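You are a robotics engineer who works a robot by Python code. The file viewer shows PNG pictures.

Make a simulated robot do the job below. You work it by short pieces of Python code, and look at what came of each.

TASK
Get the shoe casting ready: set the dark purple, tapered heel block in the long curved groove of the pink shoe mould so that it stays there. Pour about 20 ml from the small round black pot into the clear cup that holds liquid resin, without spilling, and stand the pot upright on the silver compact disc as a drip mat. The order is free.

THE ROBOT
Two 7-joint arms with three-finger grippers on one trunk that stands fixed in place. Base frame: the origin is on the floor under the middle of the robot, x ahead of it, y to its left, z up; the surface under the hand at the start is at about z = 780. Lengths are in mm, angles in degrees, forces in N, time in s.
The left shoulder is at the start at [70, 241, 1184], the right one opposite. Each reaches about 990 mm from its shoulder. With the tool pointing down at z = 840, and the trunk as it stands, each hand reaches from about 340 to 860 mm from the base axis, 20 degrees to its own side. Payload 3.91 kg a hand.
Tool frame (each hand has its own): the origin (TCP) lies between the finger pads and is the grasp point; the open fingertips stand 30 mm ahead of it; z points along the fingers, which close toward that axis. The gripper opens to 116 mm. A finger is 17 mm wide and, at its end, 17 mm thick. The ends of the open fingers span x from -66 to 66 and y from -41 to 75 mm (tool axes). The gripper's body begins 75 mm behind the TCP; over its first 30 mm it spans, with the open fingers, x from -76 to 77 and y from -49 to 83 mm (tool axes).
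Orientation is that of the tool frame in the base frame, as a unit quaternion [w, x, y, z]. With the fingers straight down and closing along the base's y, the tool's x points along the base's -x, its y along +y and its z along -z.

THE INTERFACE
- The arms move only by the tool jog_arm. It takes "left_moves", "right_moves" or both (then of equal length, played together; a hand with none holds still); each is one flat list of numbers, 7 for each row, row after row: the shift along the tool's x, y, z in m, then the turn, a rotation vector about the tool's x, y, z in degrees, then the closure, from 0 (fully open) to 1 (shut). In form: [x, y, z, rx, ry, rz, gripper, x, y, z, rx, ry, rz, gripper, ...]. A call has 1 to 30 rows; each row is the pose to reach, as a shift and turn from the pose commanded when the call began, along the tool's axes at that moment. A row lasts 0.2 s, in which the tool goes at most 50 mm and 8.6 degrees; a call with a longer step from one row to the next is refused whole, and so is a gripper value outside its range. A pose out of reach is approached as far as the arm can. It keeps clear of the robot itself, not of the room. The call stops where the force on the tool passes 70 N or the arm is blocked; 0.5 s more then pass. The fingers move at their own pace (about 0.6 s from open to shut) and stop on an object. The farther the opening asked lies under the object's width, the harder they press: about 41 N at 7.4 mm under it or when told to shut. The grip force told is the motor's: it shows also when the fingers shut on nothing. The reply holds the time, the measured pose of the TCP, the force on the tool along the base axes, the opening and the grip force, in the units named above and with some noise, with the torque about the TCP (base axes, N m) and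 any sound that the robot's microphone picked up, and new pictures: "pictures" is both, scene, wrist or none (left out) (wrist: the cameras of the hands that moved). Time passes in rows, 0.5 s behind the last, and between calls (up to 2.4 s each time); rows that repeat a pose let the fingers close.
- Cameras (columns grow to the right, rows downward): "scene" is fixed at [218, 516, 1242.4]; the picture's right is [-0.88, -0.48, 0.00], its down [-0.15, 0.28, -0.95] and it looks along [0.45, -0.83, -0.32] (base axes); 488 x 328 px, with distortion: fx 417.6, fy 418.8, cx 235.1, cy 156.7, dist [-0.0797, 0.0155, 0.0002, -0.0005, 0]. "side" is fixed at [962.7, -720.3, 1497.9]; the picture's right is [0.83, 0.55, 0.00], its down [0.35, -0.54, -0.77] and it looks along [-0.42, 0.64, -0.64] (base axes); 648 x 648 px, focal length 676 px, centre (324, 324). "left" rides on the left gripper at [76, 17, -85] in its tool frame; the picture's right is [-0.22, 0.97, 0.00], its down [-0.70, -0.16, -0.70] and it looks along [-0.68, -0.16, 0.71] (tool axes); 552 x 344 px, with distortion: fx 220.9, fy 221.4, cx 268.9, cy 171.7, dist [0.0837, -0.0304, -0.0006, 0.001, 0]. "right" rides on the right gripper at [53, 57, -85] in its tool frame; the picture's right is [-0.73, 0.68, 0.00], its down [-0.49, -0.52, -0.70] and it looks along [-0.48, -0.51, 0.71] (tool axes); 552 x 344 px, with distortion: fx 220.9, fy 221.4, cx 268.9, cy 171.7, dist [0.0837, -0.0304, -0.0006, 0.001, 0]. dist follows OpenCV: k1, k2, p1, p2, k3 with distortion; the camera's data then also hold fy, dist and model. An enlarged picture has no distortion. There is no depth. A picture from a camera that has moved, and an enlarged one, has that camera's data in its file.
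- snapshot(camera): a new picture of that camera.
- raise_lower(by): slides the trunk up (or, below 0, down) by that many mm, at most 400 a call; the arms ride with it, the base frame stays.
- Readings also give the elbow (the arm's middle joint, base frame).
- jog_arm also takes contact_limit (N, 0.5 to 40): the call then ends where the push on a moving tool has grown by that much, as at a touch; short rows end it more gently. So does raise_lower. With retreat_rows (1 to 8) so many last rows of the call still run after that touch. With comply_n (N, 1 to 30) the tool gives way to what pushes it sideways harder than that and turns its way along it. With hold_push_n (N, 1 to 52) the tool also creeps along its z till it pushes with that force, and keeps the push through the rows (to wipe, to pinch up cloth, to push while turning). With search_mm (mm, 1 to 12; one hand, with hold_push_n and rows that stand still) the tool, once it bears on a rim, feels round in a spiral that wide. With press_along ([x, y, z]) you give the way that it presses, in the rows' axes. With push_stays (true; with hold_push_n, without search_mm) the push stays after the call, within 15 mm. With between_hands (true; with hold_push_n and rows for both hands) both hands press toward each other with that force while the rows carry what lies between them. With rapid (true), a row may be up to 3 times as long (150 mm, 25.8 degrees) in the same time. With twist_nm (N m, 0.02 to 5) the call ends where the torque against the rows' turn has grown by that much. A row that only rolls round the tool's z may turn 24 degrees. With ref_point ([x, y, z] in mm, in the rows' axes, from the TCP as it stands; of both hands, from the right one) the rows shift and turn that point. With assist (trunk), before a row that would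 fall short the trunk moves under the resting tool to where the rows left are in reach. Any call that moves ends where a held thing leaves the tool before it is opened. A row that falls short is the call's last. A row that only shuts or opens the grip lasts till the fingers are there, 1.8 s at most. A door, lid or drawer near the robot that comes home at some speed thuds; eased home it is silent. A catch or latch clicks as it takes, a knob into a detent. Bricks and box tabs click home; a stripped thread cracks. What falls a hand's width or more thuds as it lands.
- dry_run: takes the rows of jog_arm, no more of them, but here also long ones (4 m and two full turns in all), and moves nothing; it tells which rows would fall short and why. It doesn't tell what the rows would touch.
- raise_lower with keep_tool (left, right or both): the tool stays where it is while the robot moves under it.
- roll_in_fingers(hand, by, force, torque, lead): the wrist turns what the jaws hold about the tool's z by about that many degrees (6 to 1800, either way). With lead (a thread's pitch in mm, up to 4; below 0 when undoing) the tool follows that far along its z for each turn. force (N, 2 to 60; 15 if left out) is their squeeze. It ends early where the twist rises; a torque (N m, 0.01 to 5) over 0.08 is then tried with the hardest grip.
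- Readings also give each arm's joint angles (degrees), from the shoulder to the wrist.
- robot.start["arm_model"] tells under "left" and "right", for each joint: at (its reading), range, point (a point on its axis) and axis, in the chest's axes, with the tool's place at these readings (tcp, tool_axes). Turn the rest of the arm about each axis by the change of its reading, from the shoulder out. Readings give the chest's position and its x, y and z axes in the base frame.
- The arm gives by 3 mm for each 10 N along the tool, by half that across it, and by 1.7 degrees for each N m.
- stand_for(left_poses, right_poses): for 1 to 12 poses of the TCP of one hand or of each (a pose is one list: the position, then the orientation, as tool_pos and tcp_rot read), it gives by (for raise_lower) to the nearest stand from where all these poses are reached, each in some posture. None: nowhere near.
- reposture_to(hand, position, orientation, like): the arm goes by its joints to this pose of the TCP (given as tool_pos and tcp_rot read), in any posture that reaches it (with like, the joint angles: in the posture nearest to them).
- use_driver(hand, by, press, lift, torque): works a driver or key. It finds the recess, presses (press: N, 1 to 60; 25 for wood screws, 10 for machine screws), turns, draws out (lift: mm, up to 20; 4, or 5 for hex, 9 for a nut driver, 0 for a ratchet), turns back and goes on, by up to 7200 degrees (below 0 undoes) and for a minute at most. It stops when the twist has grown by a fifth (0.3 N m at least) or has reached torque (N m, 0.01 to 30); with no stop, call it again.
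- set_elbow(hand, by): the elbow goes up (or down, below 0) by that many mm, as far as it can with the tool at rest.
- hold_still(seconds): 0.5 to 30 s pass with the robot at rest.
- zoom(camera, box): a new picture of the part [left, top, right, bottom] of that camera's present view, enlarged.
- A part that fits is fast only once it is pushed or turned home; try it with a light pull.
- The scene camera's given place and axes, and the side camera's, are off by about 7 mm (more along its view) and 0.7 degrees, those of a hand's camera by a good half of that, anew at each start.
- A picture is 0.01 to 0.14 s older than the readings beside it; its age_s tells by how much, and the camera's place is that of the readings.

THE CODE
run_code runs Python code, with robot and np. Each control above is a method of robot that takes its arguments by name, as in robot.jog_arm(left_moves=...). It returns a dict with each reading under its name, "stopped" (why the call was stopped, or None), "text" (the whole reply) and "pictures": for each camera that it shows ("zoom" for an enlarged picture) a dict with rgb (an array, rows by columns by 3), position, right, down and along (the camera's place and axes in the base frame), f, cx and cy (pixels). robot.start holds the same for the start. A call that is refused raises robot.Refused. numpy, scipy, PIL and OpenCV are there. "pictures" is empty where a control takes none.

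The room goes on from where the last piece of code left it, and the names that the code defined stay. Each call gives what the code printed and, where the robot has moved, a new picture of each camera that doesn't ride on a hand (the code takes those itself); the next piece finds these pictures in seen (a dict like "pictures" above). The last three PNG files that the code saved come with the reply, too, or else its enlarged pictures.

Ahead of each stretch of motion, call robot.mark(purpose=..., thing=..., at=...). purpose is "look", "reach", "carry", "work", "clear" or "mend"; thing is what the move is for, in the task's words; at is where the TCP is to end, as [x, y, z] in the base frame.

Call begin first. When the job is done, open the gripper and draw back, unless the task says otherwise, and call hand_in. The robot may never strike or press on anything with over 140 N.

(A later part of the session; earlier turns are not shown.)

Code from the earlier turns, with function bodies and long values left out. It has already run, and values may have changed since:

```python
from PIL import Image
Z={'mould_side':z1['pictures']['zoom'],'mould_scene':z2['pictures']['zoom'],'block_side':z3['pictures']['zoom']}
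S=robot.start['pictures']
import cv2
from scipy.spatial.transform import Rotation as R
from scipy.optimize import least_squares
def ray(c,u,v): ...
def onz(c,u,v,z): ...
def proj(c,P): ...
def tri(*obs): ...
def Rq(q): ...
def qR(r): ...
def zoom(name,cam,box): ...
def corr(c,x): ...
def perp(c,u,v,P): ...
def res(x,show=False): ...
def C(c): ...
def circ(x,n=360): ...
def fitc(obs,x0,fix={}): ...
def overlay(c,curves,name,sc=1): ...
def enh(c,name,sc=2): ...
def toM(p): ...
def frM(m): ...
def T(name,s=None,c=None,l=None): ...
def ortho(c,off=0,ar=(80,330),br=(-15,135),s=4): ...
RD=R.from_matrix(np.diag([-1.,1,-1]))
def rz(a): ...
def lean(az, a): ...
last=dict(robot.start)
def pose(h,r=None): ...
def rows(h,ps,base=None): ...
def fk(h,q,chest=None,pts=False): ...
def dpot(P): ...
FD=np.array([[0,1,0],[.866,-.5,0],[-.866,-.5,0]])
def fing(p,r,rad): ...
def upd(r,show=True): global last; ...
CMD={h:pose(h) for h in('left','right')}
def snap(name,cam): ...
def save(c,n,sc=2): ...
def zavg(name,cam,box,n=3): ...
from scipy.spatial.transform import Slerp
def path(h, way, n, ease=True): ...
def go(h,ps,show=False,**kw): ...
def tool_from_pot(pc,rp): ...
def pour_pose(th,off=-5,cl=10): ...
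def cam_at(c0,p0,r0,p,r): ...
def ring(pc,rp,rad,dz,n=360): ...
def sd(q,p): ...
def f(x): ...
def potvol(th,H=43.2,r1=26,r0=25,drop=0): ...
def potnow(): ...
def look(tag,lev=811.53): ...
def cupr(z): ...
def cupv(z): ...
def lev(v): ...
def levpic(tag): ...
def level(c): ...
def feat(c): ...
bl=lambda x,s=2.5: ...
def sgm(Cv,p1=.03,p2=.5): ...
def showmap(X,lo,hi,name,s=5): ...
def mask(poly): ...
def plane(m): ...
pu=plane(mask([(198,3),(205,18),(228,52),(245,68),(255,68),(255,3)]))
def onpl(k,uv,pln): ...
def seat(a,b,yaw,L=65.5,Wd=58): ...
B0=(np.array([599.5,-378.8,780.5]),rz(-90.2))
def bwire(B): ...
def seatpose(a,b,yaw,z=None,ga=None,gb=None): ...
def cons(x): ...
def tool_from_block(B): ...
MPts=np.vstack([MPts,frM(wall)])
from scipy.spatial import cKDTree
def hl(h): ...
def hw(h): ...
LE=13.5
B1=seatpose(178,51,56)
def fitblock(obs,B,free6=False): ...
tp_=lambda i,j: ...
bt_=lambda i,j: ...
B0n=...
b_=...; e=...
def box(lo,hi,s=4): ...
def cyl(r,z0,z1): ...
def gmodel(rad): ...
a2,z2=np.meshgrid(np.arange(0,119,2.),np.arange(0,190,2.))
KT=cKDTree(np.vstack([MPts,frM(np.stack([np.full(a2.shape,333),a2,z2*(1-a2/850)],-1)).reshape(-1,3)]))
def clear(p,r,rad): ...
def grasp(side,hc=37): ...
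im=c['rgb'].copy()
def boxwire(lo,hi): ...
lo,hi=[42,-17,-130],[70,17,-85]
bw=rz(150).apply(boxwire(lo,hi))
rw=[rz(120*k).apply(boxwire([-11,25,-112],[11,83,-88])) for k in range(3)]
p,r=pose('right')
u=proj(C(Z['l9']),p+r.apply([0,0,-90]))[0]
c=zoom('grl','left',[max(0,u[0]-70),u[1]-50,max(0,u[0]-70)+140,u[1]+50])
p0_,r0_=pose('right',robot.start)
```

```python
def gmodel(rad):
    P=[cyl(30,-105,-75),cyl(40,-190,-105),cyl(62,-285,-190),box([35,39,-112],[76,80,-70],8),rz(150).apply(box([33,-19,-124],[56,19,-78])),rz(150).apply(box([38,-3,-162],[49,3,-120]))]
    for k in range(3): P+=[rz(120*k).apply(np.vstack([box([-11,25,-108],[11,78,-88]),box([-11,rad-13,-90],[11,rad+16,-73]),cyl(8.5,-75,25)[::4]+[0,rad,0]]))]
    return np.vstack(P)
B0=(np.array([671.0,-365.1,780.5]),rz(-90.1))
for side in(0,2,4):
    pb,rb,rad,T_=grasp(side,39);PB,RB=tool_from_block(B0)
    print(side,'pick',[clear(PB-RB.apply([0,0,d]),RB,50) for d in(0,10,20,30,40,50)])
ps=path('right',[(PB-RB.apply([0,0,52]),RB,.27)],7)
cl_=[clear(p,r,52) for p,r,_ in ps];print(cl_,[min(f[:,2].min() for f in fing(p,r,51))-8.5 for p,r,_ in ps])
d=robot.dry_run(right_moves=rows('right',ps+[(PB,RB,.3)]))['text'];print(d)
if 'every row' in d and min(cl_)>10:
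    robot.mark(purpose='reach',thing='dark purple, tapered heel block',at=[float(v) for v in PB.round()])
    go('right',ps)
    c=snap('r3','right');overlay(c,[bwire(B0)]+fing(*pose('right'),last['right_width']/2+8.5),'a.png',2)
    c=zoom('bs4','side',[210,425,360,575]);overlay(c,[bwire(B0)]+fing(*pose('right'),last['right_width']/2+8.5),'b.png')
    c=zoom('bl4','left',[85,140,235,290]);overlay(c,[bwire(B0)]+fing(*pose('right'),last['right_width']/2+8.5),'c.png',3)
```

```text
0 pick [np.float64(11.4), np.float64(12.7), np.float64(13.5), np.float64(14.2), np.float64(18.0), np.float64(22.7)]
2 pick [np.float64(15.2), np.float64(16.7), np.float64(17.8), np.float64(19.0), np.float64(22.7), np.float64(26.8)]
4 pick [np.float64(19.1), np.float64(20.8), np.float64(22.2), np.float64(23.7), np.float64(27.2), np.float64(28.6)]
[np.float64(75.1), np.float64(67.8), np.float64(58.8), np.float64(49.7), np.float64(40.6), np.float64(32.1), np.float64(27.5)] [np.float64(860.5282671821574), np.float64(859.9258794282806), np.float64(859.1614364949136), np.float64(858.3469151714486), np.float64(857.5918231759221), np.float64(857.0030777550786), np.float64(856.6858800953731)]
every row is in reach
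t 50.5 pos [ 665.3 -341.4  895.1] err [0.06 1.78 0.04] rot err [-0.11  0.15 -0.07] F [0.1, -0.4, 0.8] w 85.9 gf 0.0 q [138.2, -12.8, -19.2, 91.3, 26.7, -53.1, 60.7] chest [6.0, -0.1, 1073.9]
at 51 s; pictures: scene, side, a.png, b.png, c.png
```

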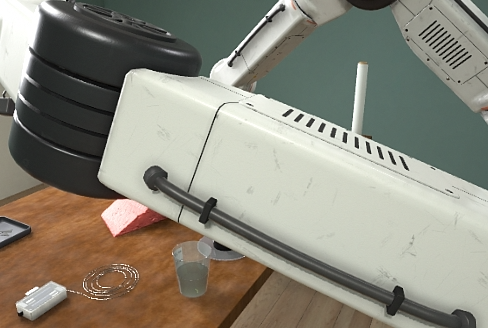

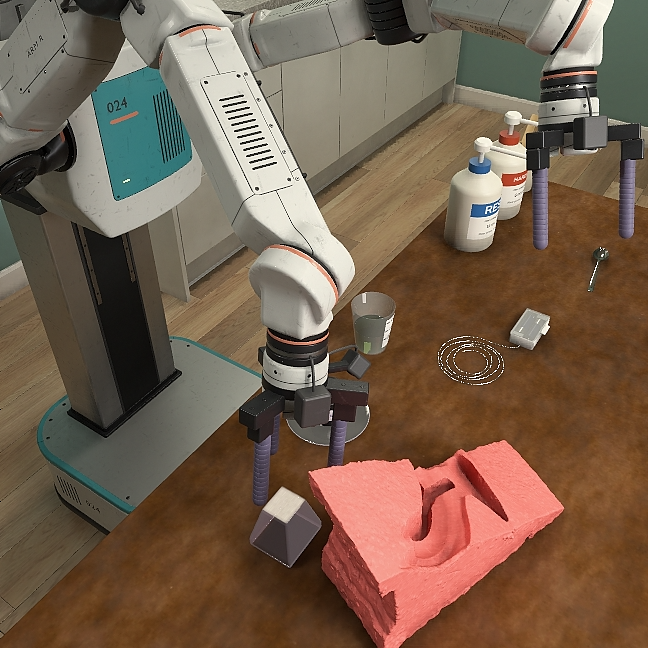

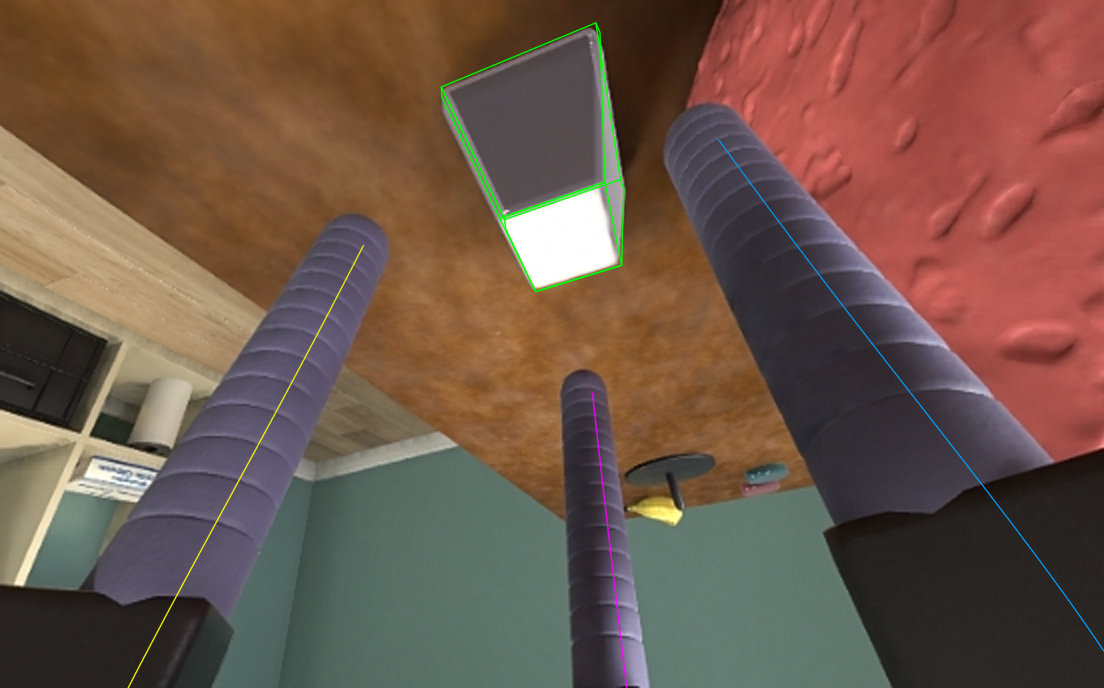

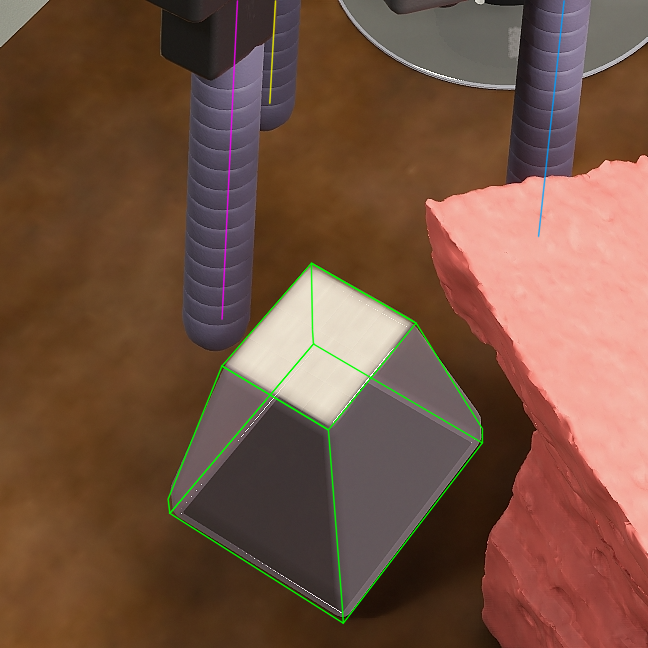

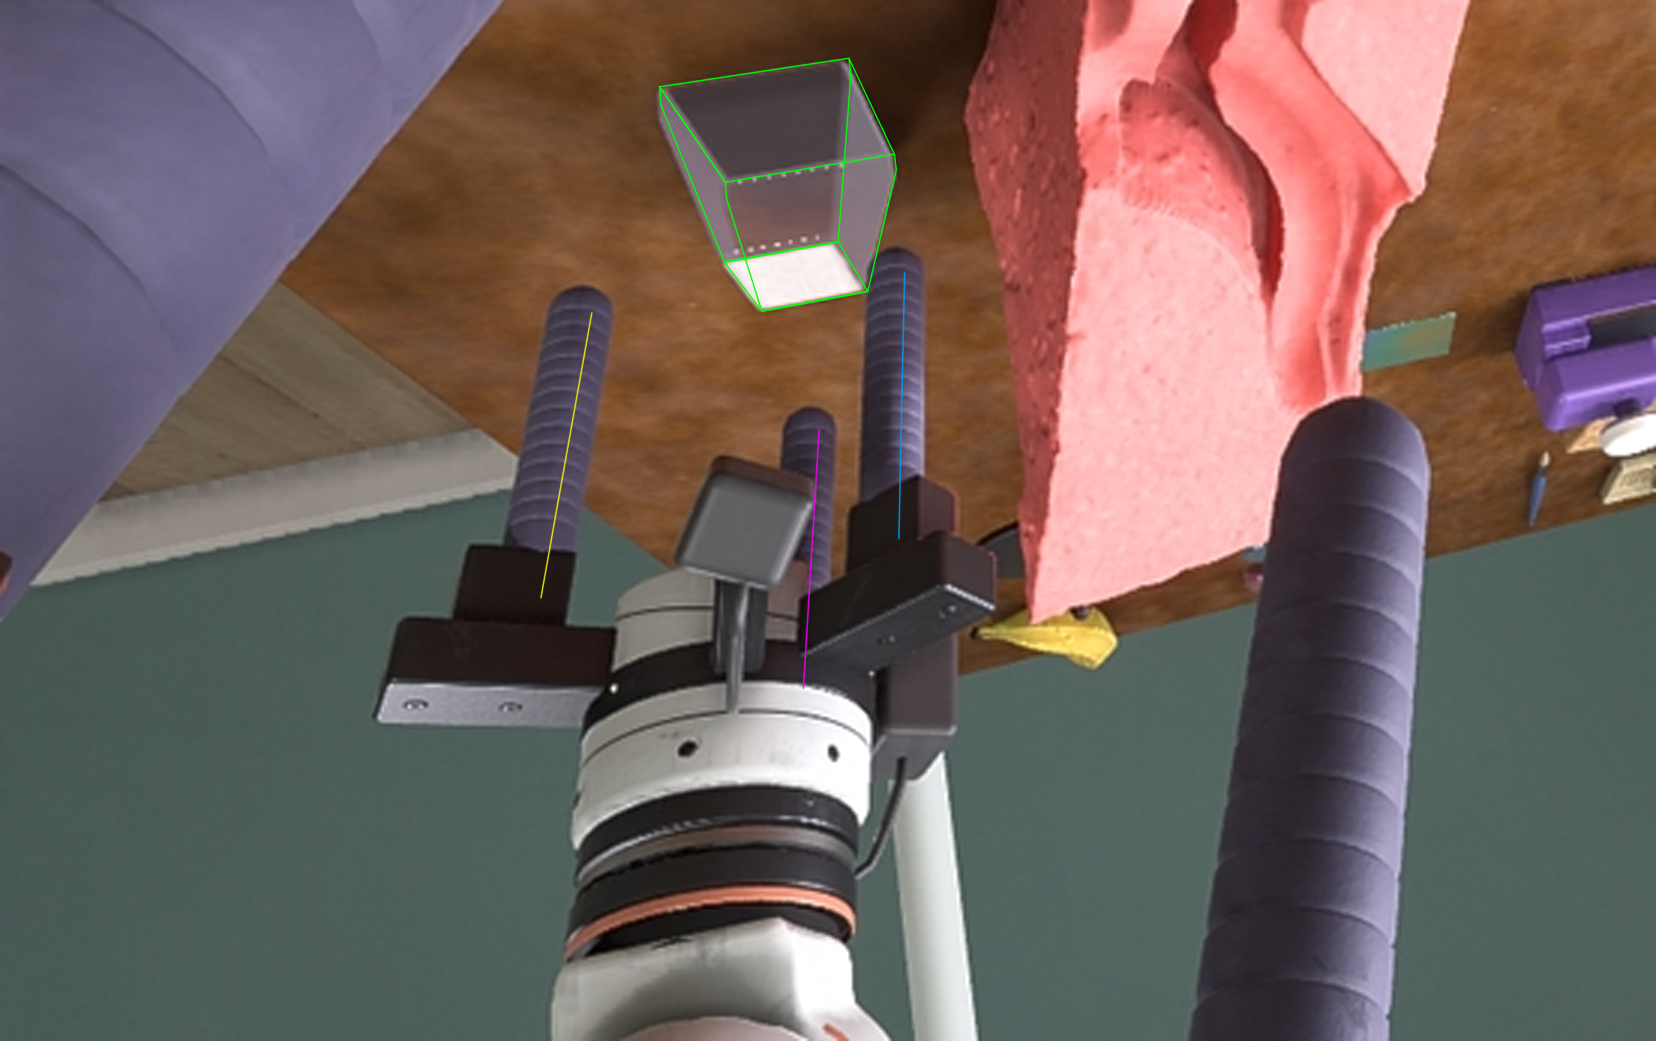

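```python
def fresh(h,n=3):
    P=[]
    for i in range(n):
        r=robot.snapshot(camera=h);c=r['pictures'][h]
        if h+'_tool_pos' in r: P.append(r[h+'_tool_pos'])
        else:
            M=lambda c:np.array([c['right'],c['down'],c['along']]).T
            P.append(c['position']+M(c)@M(S[h]).T@(np.array(robot.start[h+'_tool_pos'])-S[h]['position']))
    return np.array(P),r
P,r=fresh('right');print(P,CMD['right'][0],list(r.keys()))
```

```text
[[ 662.95 -341.99  893.99]
 [ 662.95 -341.99  893.99]
 [ 662.95 -341.99  893.99]] [ 665.24 -343.18  895.06] ['stopped', 'text', 'taken', 'pictures']
at 51 s; pictures: none, as the robot has not moved
```

```python
def true_pose(h):
    c=robot.snapshot(camera=h)['pictures'][h];M=lambda c:np.array([c['right'],c['down'],c['along']]).T
    dR=M(c)@M(S[h]).T;p0,r0=pose(h,robot.start)
    return c['position']+dR@(p0-S[h]['position']),R.from_matrix(dR)*r0
ps=path('right',[(PB+[1.7,-.8,.5],RB,.33)],6)
ps+=[(ps[-1][0],RB,x) for x in(.44,.49,.54,.6,.6)]
go('right',ps)
tpz=true_pose('right');print(tpz[0]-PB)
F=fing(*tpz,last['right_width']/2+8.5)
c=zoom('br5','right',[185,40,375,215]);overlay(c,[bwire(B0)]+F,'a.png',2)
c=zoom('bs5','side',[230,470,340,580]);overlay(c,[bwire(B0)]+F,'b.png')
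c=zoom('bl5','left',[107,136,207,202]);overlay(c,[bwire(B0)]+F,'c.png',2)
```

```text
t 53.6 pos [ 669.4 -355.3  845.8] err [-1.04  0.82  0.68] rot err [0.04 0.24 0.34] F [0.0, -0.3, 0.7] w 55.5 gf 37.8 q [132.8, -11.0, -19.5, 90.2, 25.4, -47.6, 58.3] chest [5.8, -0.1, 1073.9]
left_mean force: [0.19, -0.03, -0.13]
right_mean force: [-0.07, 0.48, 0.24]
[-1.13  0.42 -0.41]
at 54 s; pictures: scene, side, a.png, b.png, c.png
```

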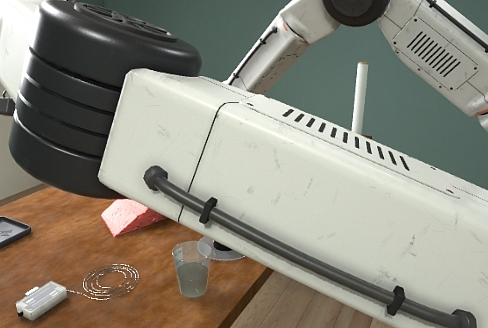

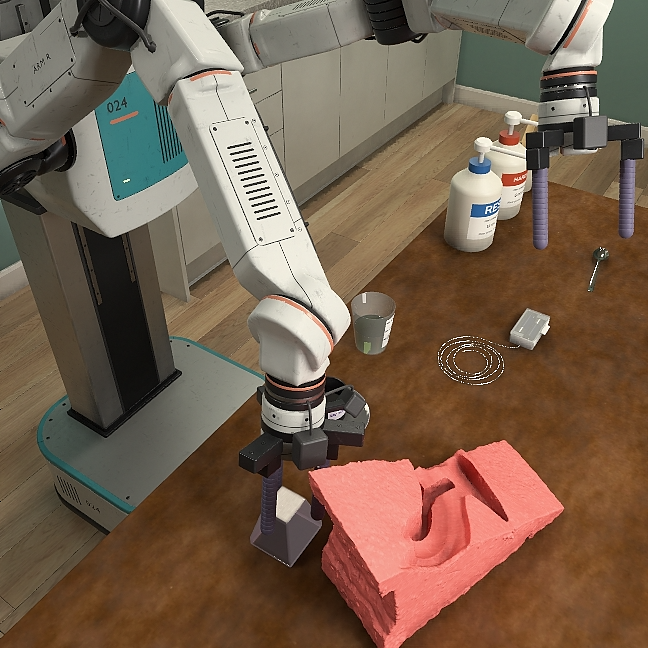

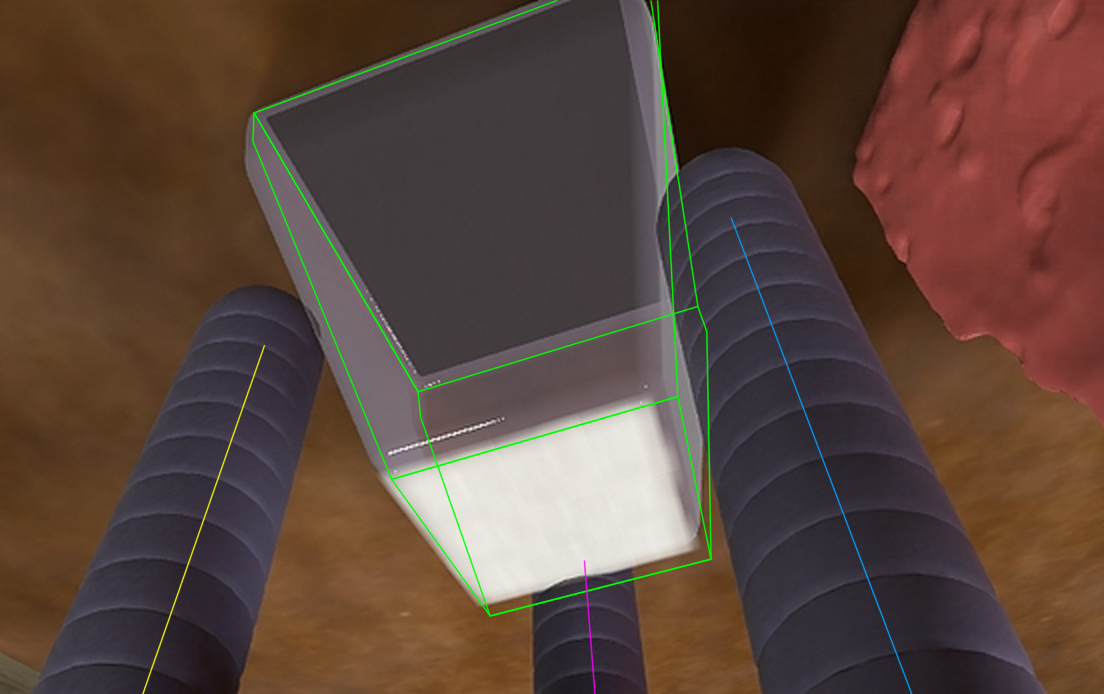

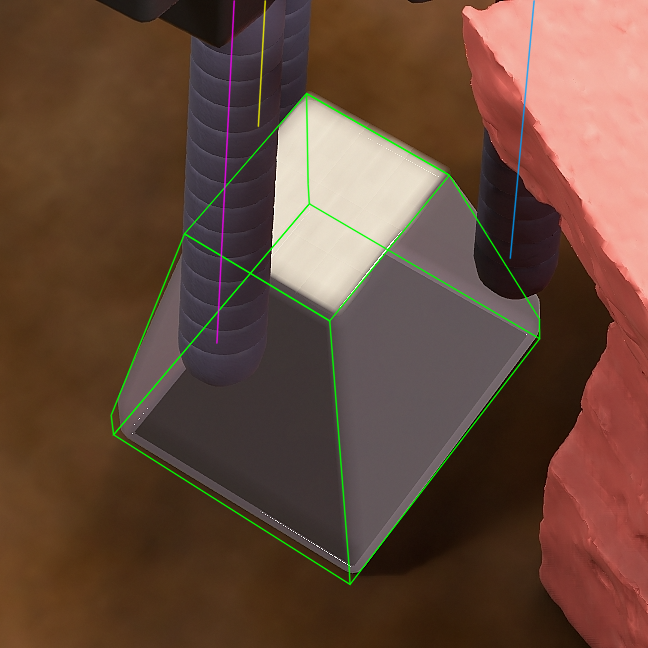

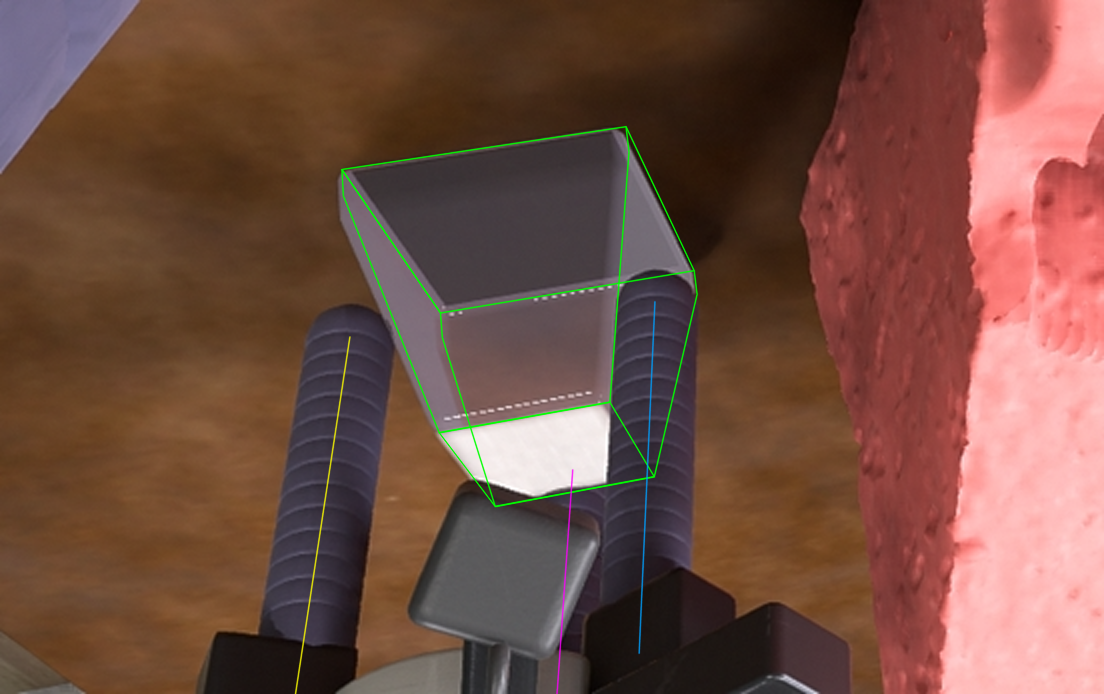

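```python
Bg=(np.array([670.8,-364.4,780.5]),rz(-90.0))
pb=Bg[1].inv().apply(tpz[0]+[1,0,.3]-Bg[0]);rb=Bg[1].inv()*tpz[1];print(pb)
def block_from_tool(p,r):
    rB=r*rb.inv();return p-rB.apply(pb),rB
BP=np.array([[hl(h)*i,hw(h)*j,h] for h in np.linspace(0,62.5,26) for i in np.linspace(-1,1,25) for j in np.linspace(-1,1,25) if h==0 or abs(i)==1 or abs(j)==1])
def bclear(p,r):
    B=block_from_tool(p,r);return round(KT.query(B[0]+B[1].apply(BP))[0].min(),1)
P1,R1=tool_from_block(B1);n1=B1[1].apply([0,0,1]);sl=Slerp([0,1],R.concatenate([RB,R1]));gb=.6
pc0=CMD['right'][0]
lift=path('right',[(pc0+[-2,8,28],RB,gb)],4)
robot.mark(purpose='carry',thing='dark purple, tapered heel block',at=[float(v) for v in P1.round()])
go('right',lift)
c=zoom('br6','right',[185,40,375,215]);Image.fromarray(np.hstack([Z['br5']['rgb'],c['rgb']])).save('a.png')
print(cv2.phaseCorrelate(Z['br5']['rgb'][170:320,170:360,1].astype(np.float32),c['rgb'][170:320,170:360,1].astype(np.float32)))
way=[(np.array([678,-315,922.]),sl(.1),gb),(np.array([722,-262,966.]),sl(.55),gb),(np.array([785,-226,972.]),sl(.95),gb),(P1+n1*38,R1,gb),(P1+n1*20,R1,gb)]
ps=path('right',way,18)
for p,r,_ in ps: print(p,clear(p,r,36.3),bclear(p,r))
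print(robot.dry_run(right_moves=rows('right',ps+[(P1-n1*6,R1,gb)]))['text'])
pl_,rl_=pose('left');KL=cKDTree(pl_+rl_.apply(gmodel(66.5)));print('to left hand',[round(KL.query(p+r.apply(gmodel(36)))[0].min()) for p,r,_ in ps])
```

```text
[-9.49 -2.19 64.01]
t 54.9 pos [ 668.7 -346.9  873.1] err [ 0.26  1.22 -0.02] rot err [-0.12  0.2   0.34] F [-0.6, 0.6, -2.1] w 55.5 gf 37.6 q [135.9, -12.0, -19.2, 90.8, 25.9, -50.7, 59.7] chest [6.0, -0.2, 1073.9]
((0.02986017837902466, -0.06641781521540224), 0.8039775915940602)
[ 668.56 -345.3   878.18] 24.4 26.0
[ 669.18 -340.71  886.08] 29.4 26.5
[ 670.72 -334.46  896.17] 35.1 26.7
[ 673.38 -326.63  907.59] 36.5 26.3
[ 677.05 -317.34  919.35] 36.4 25.3
[ 682.32 -306.42  931.29] 36.1 22.2
[ 691.08 -293.73  944.11] 34.0 16.0
[ 702.68 -280.28  955.82] 27.6 7.3
[ 715.9  -267.32  964.06] 28.2 0.4
[ 729.97 -255.32  967.49] 35.6 0.4
[ 746.54 -242.38  969.76] 47.1 2.7
[ 763.94 -231.76  971.28] 59.9 8.3
[ 780.25 -226.35  971.96] 58.3 19.4
[ 796.37 -226.05  969.65] 53.9 23.4
[ 810.53 -226.3   961.84] 47.6 21.5
[ 813.91 -226.99  953.92] 41.2 16.6
[ 814.25 -229.9   945.64] 33.0 10.0
[ 814.32 -232.25  939.68] 26.9 6.5
every row is in reach
to left hand [233, 227, 219, 208, 195, 183, 169, 149, 130, 110, 89, 71, 58, 51, 43, 40, 41, 42]
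at 55 s; pictures: scene, side, a.png
```

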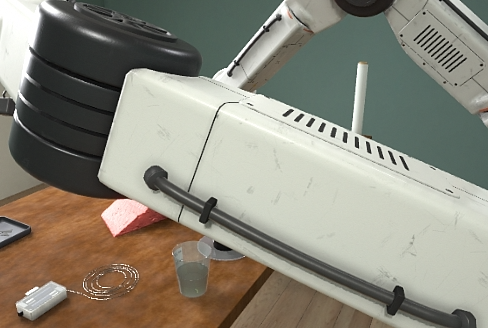

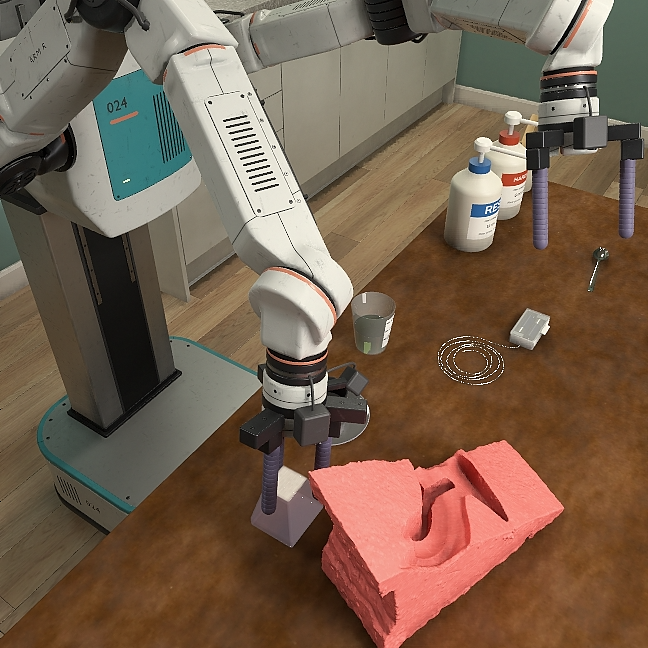

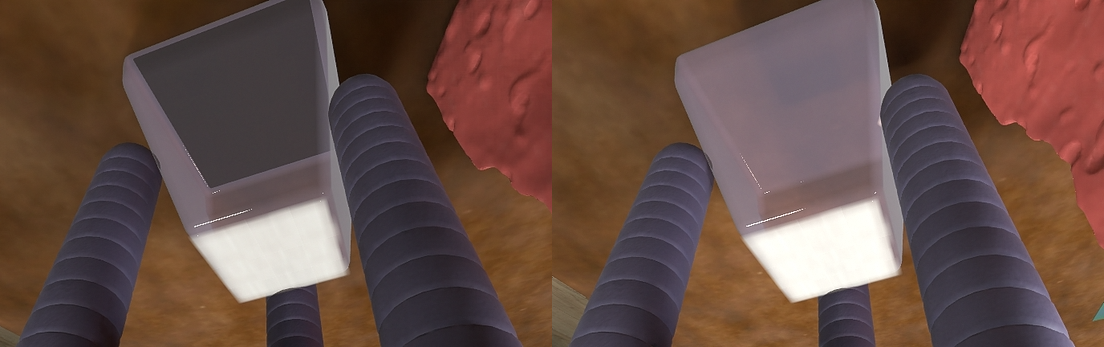

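```python
aw=B1[1].apply([0,1,0])
way=[(np.array([676,-305,922.]),sl(.1),gb),(np.array([708,-240,966.]),sl(.5),gb),(np.array([772,-212,982.]),sl(.9),gb),(P1+n1*42+aw*3,R1,gb),(P1+n1*22+aw*5,R1,gb)]
ps=path('right',way,19)
cc=[(clear(p,r,36.3),bclear(p,r),KL.query(p+r.apply(gmodel(36)))[0].min()) for p,r,_ in ps];print(np.array(cc).T)
d=robot.dry_run(right_moves=rows('right',ps+[(P1-n1*6,R1,gb)]))['text'];print(d)
c=zoom('ms4','side',[385,440,520,575]);shf=cv2.phaseCorrelate(c['rgb'][...,1].astype(np.float32),Z['mould_side2']['rgb'][...,1].astype(np.float32));print(shf)
def views(tag,Bs):
    c=zoom('s'+tag,'side',[385,415,525,555]);overlay(c,Bs,'a.png',2) if Bs else save(c,'a.png')
    c=zoom('l'+tag,'left',[175,105,300,205]);overlay(c,Bs,'b.png',2) if Bs else save(c,'b.png')
    c=zoom('r'+tag,'right',[130,0,440,215]);overlay(c,Bs,'c.png',2) if Bs else save(c,'c.png')
if np.min(cc)>9 and 'every row' in d and np.hypot(*shf[0])<1:
    go('right',ps)
    tpz=true_pose('right');print(tpz[0]-ps[-1][0])
    views('10',[bwire(block_from_tool(*tpz))])
```

```text
[[ 24.6   30.    36.6   39.3   40.8   42.6   44.6   45.2   46.9   52.2   60.6   71.2   78.3   71.3   61.3   52.3   44.5   36.4   30.8 ]
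 [ 26.2   27.3   28.4   29.2   29.9   29.8   28.    24.6   18.9   12.7   20.6   25.8   29.2   34.1   32.2   26.7   20.4   14.5   11.8 ]
 [232.16 226.01 217.3  205.72 192.62 179.17 162.94 142.58 122.48 104.81  85.66  67.51  54.49  47.77  42.7   39.49  38.61  38.21  37.93]]
every row is in reach
((0.000966666574527153, 0.0023466091337809303), 0.9776943775415966)
t 59.1 pos [ 816.9 -226.7  941.3] err [-1.43  2.14  0.51] rot err [-0.15  0.05  0.19] F [-0.4, -0.4, -1.8] w 55.5 gf 37.4 q [124.5, -11.2, -0.7, 55.6, -5.5, -71.9, 63.2] chest [6.2, -0.1, 1074.1]
[-2.54  1.51 -0.18]
at 59 s; pictures: scene, side, a.png, b.png, c.png
```

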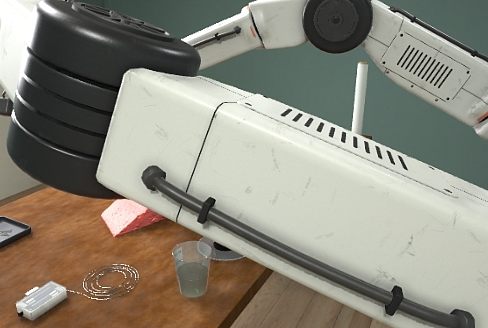

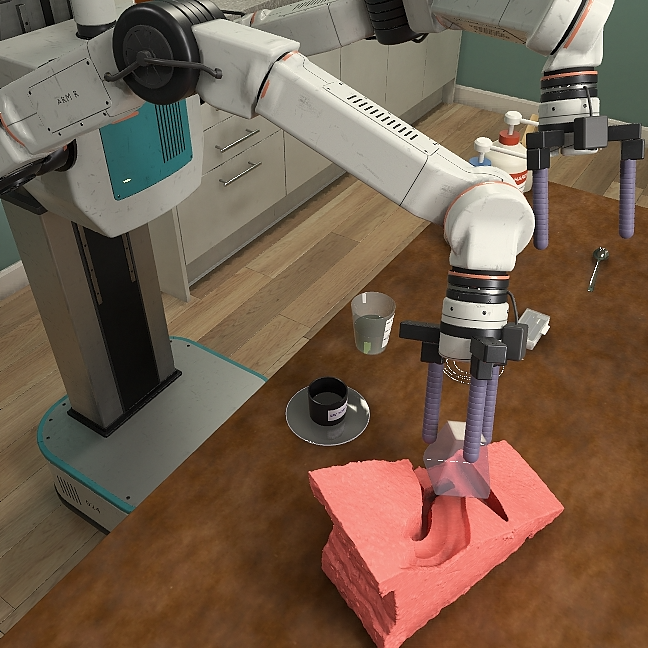

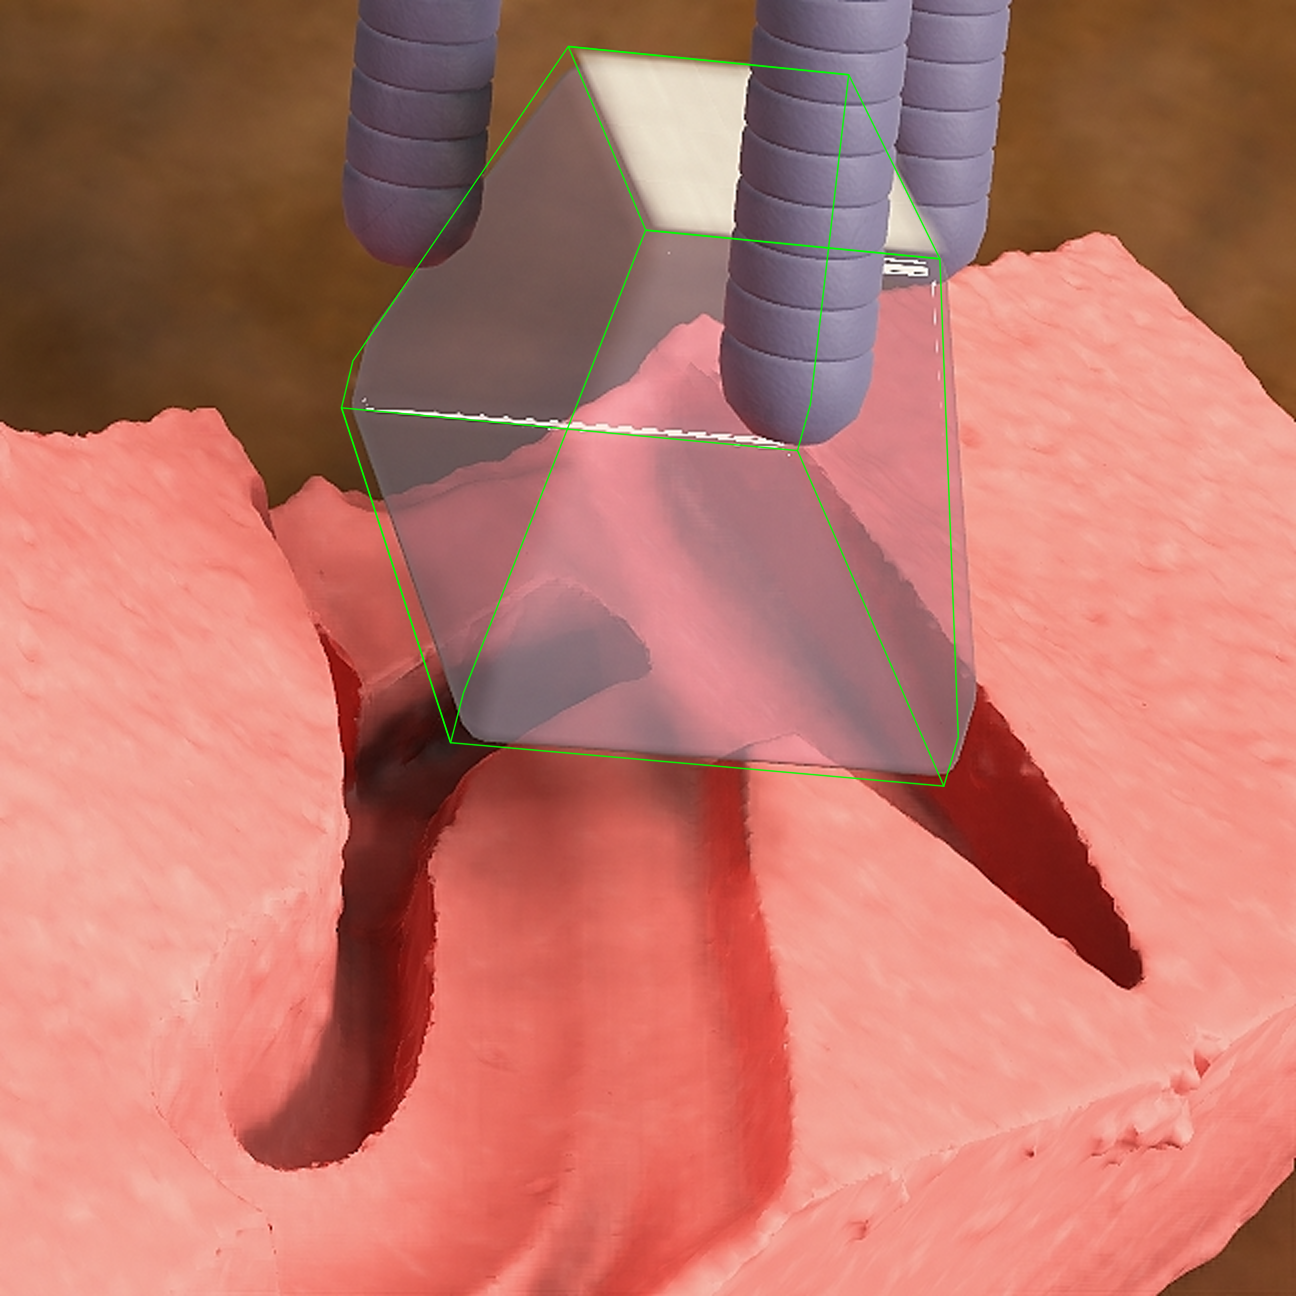

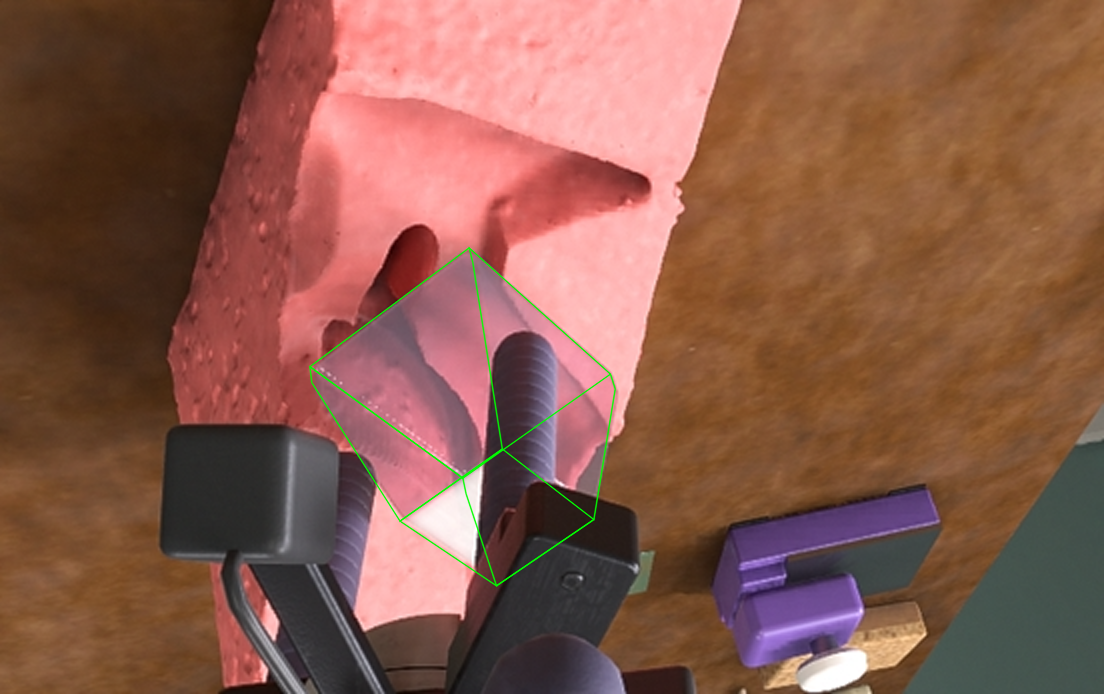

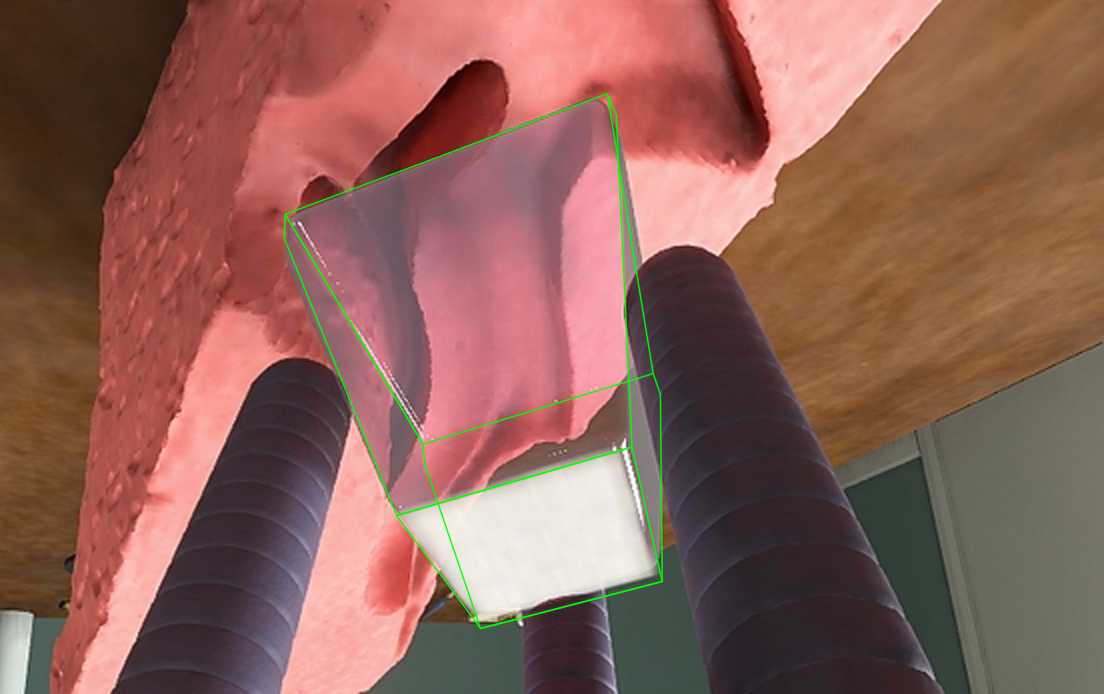

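```python
uu=B1[1].apply([1,0,0]);P1c=P1+uu*2.5
ps=[(P1c+n1*h+aw*a,R1,gb) for h,a in[(18,3.5),(14,2),(10,.7),(7,0),(4.5,0),(2.5,0),(1,0),(-.5,0),(-2,0),(-3.5,0),(-5,0),(-6.5,0),(-8,0)]]
r=go('right',ps,contact_limit=3)
print(r['right_ft_torque'])
tpz=true_pose('right');Bn=block_from_tool(*tpz);print('block in seat frame',B1[1].inv().apply(Bn[0]-B1[0]),toM(Bn[0]))
com=Bn[0]+Bn[1].apply([0,0,25.5]);print('gravity torque',np.cross((com-tpz[0])/1000,[0,0,-1.9]))
views('11',None)
```

```text
STOPPED stopped in row 9 (right hand): the force on the tool changed by as much as was asked; the commanded pose now lies on the row's line, as far along as the tool got
t 61.4 pos [ 814.9 -237.8  923.2] err [-1.83  5.29  9.35] rot err [-0.09 -0.06  0.34] F [2.5, 1.2, 0.7] w 55.5 gf 36.9 q [123.9, -10.7, -1.5, 57.5, -6.6, -68.6, 62.5] chest [6.1, 0.1, 1074.1]
[0.1, -0.02, -0.01]
block in seat frame [-0.28 -0.25  1.57] [177.6   50.41  83.35]
gravity torque [0.03 0.02 0.  ]
at 61 s; pictures: scene, side, a.png, b.png, c.png
```

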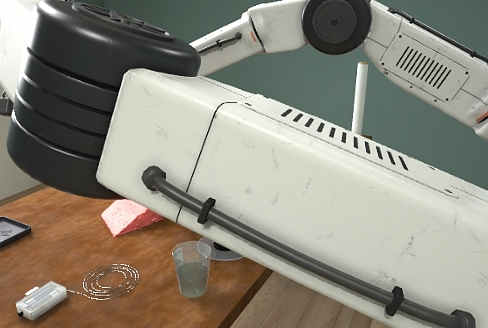

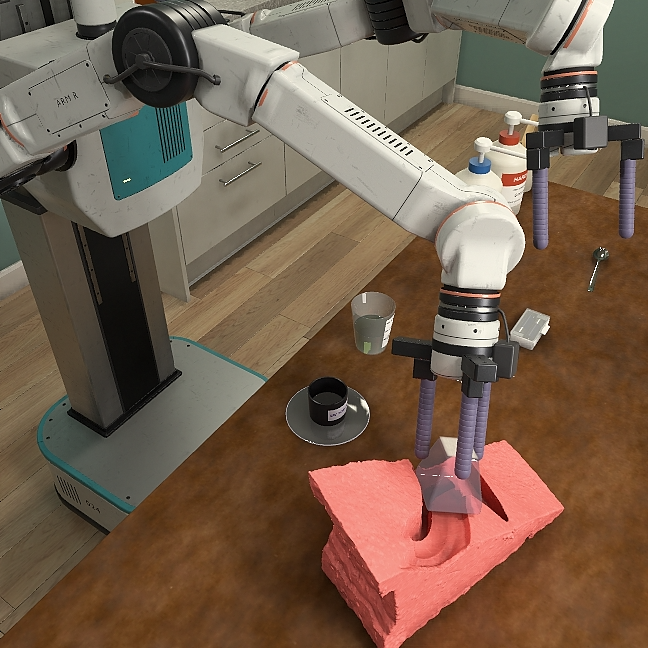

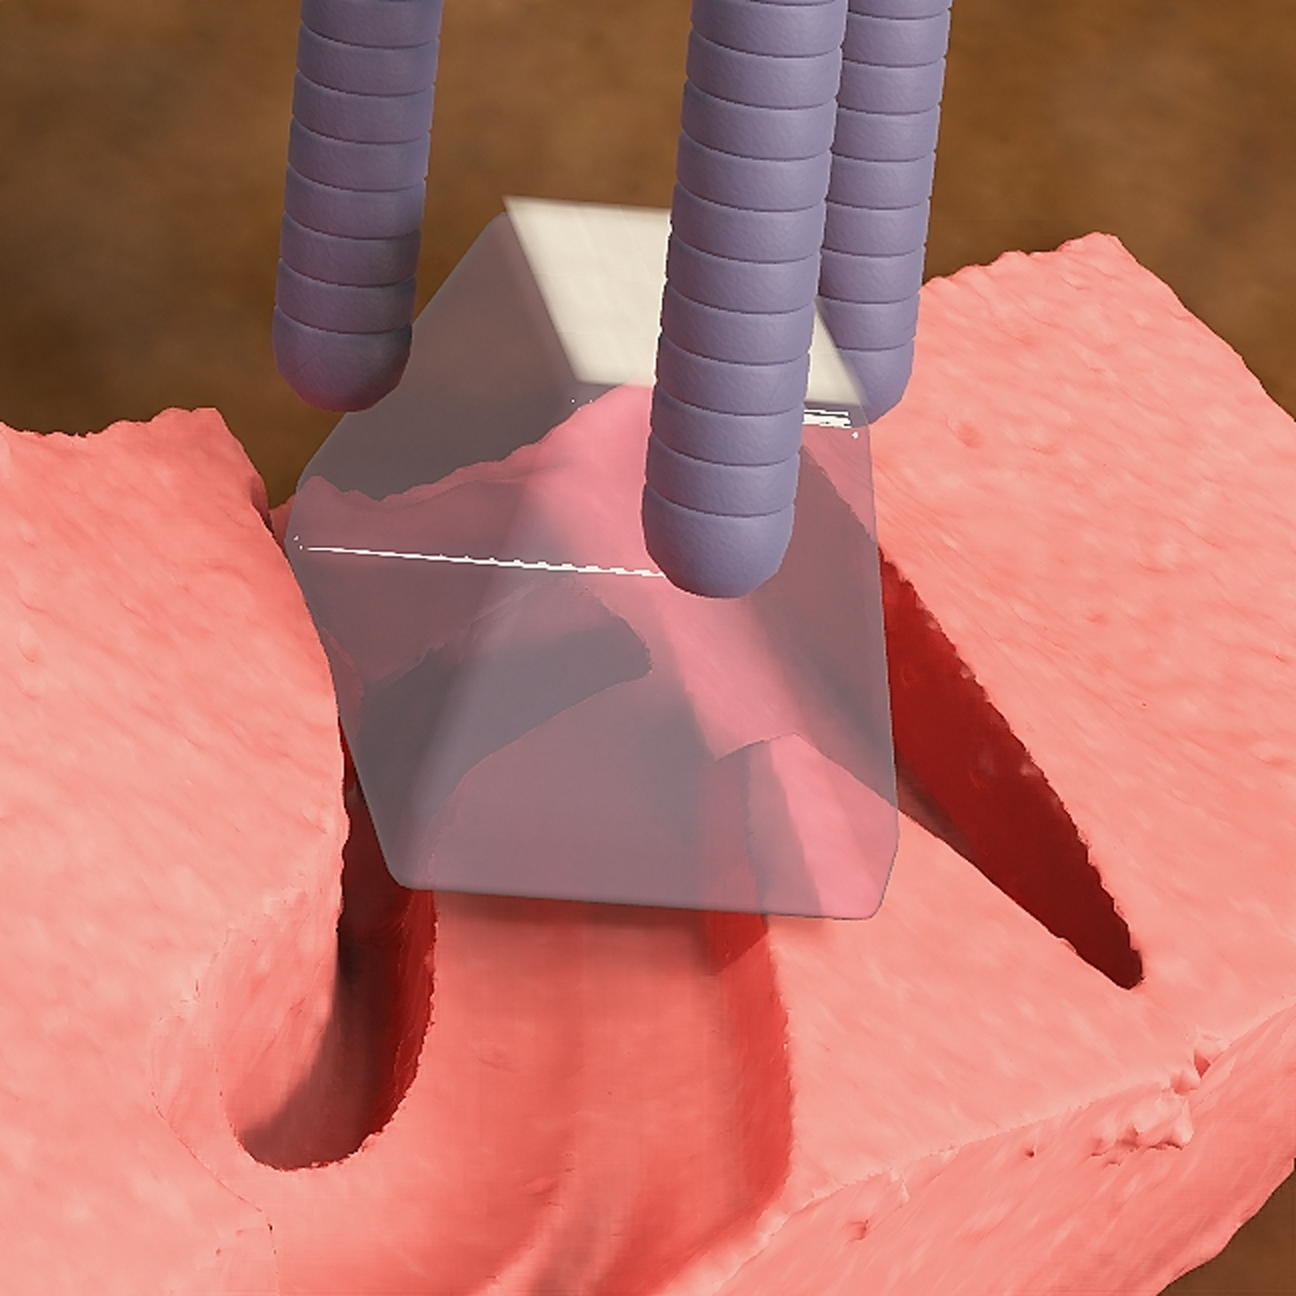

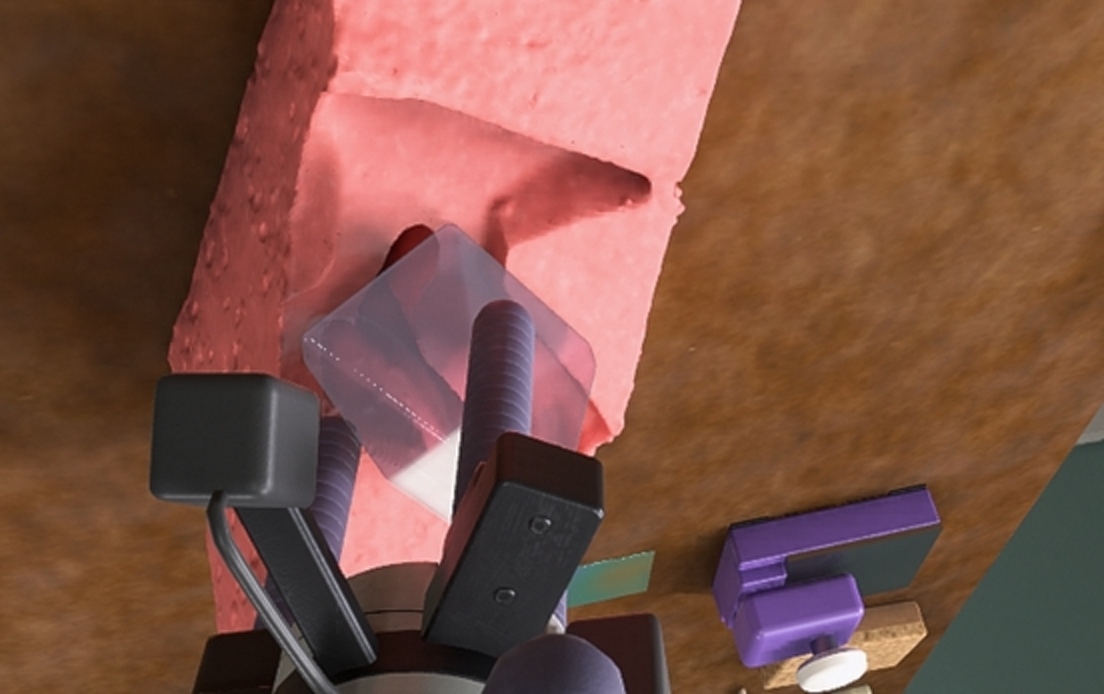

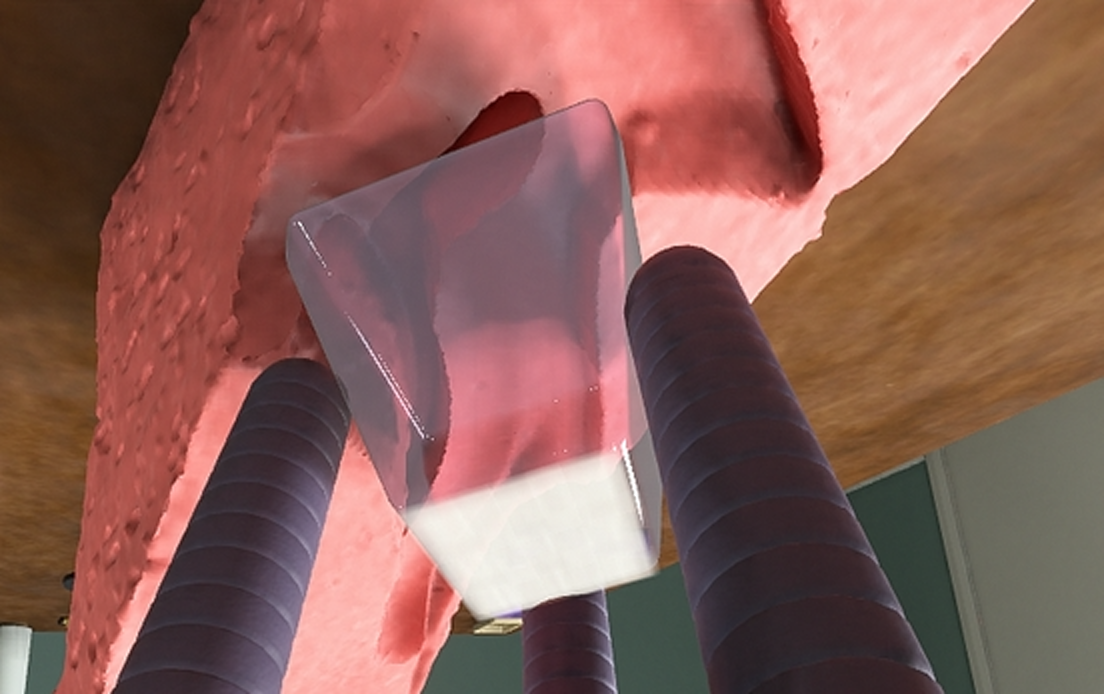

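```python
r=upd(robot.hold_still(seconds=0.8))
```

```text
t: 62.2
left_tool_pos: [814.1, 46.7, 1064.2]
left_tcp_rot: [0.223, 0.57, 0.79, -0.034]
left_contact_force: [-0.3, 0.7, 0.7]
left_mean force: [-0.06, 0.29, 0.09]
left_ft_torque: [0.0, 0.0, 0.02]
left_width: 116.0
left_grasp_force: 0.1
left_joint angles: [111.0, 17.0, 80.6, 53.7, -42.9, -87.2, -9.9]
left_elbow: [410.7, 316.9, 1201.2]
right_tool_pos: [814.8, -237.8, 923.2]
right_tcp_rot: [0.161, 0.19, 0.946, -0.206]
right_contact_force: [1.3, 1.8, 0.4]
right_mean force: [1.52, 1.62, 0.26]
right_ft_torque: [0.09, 0.0, 0.03]
right_width: 55.5
right_grasp_force: 36.7
right_joint angles: [123.9, -10.7, -1.5, 57.6, -6.6, -68.6, 62.5]
right_elbow: [386.2, -173.5, 1246.8]
trunk travel left (down, up): [-611.0, 229.0]
chest position: [6.2, 0.1, 1074.1]
chest axes: [[1.0, 0.0, -0.0057], [0.0, 1.0, -0.0005], [0.0057, 0.0005, 1.0]]
at 62 s; pictures: scene, side
```

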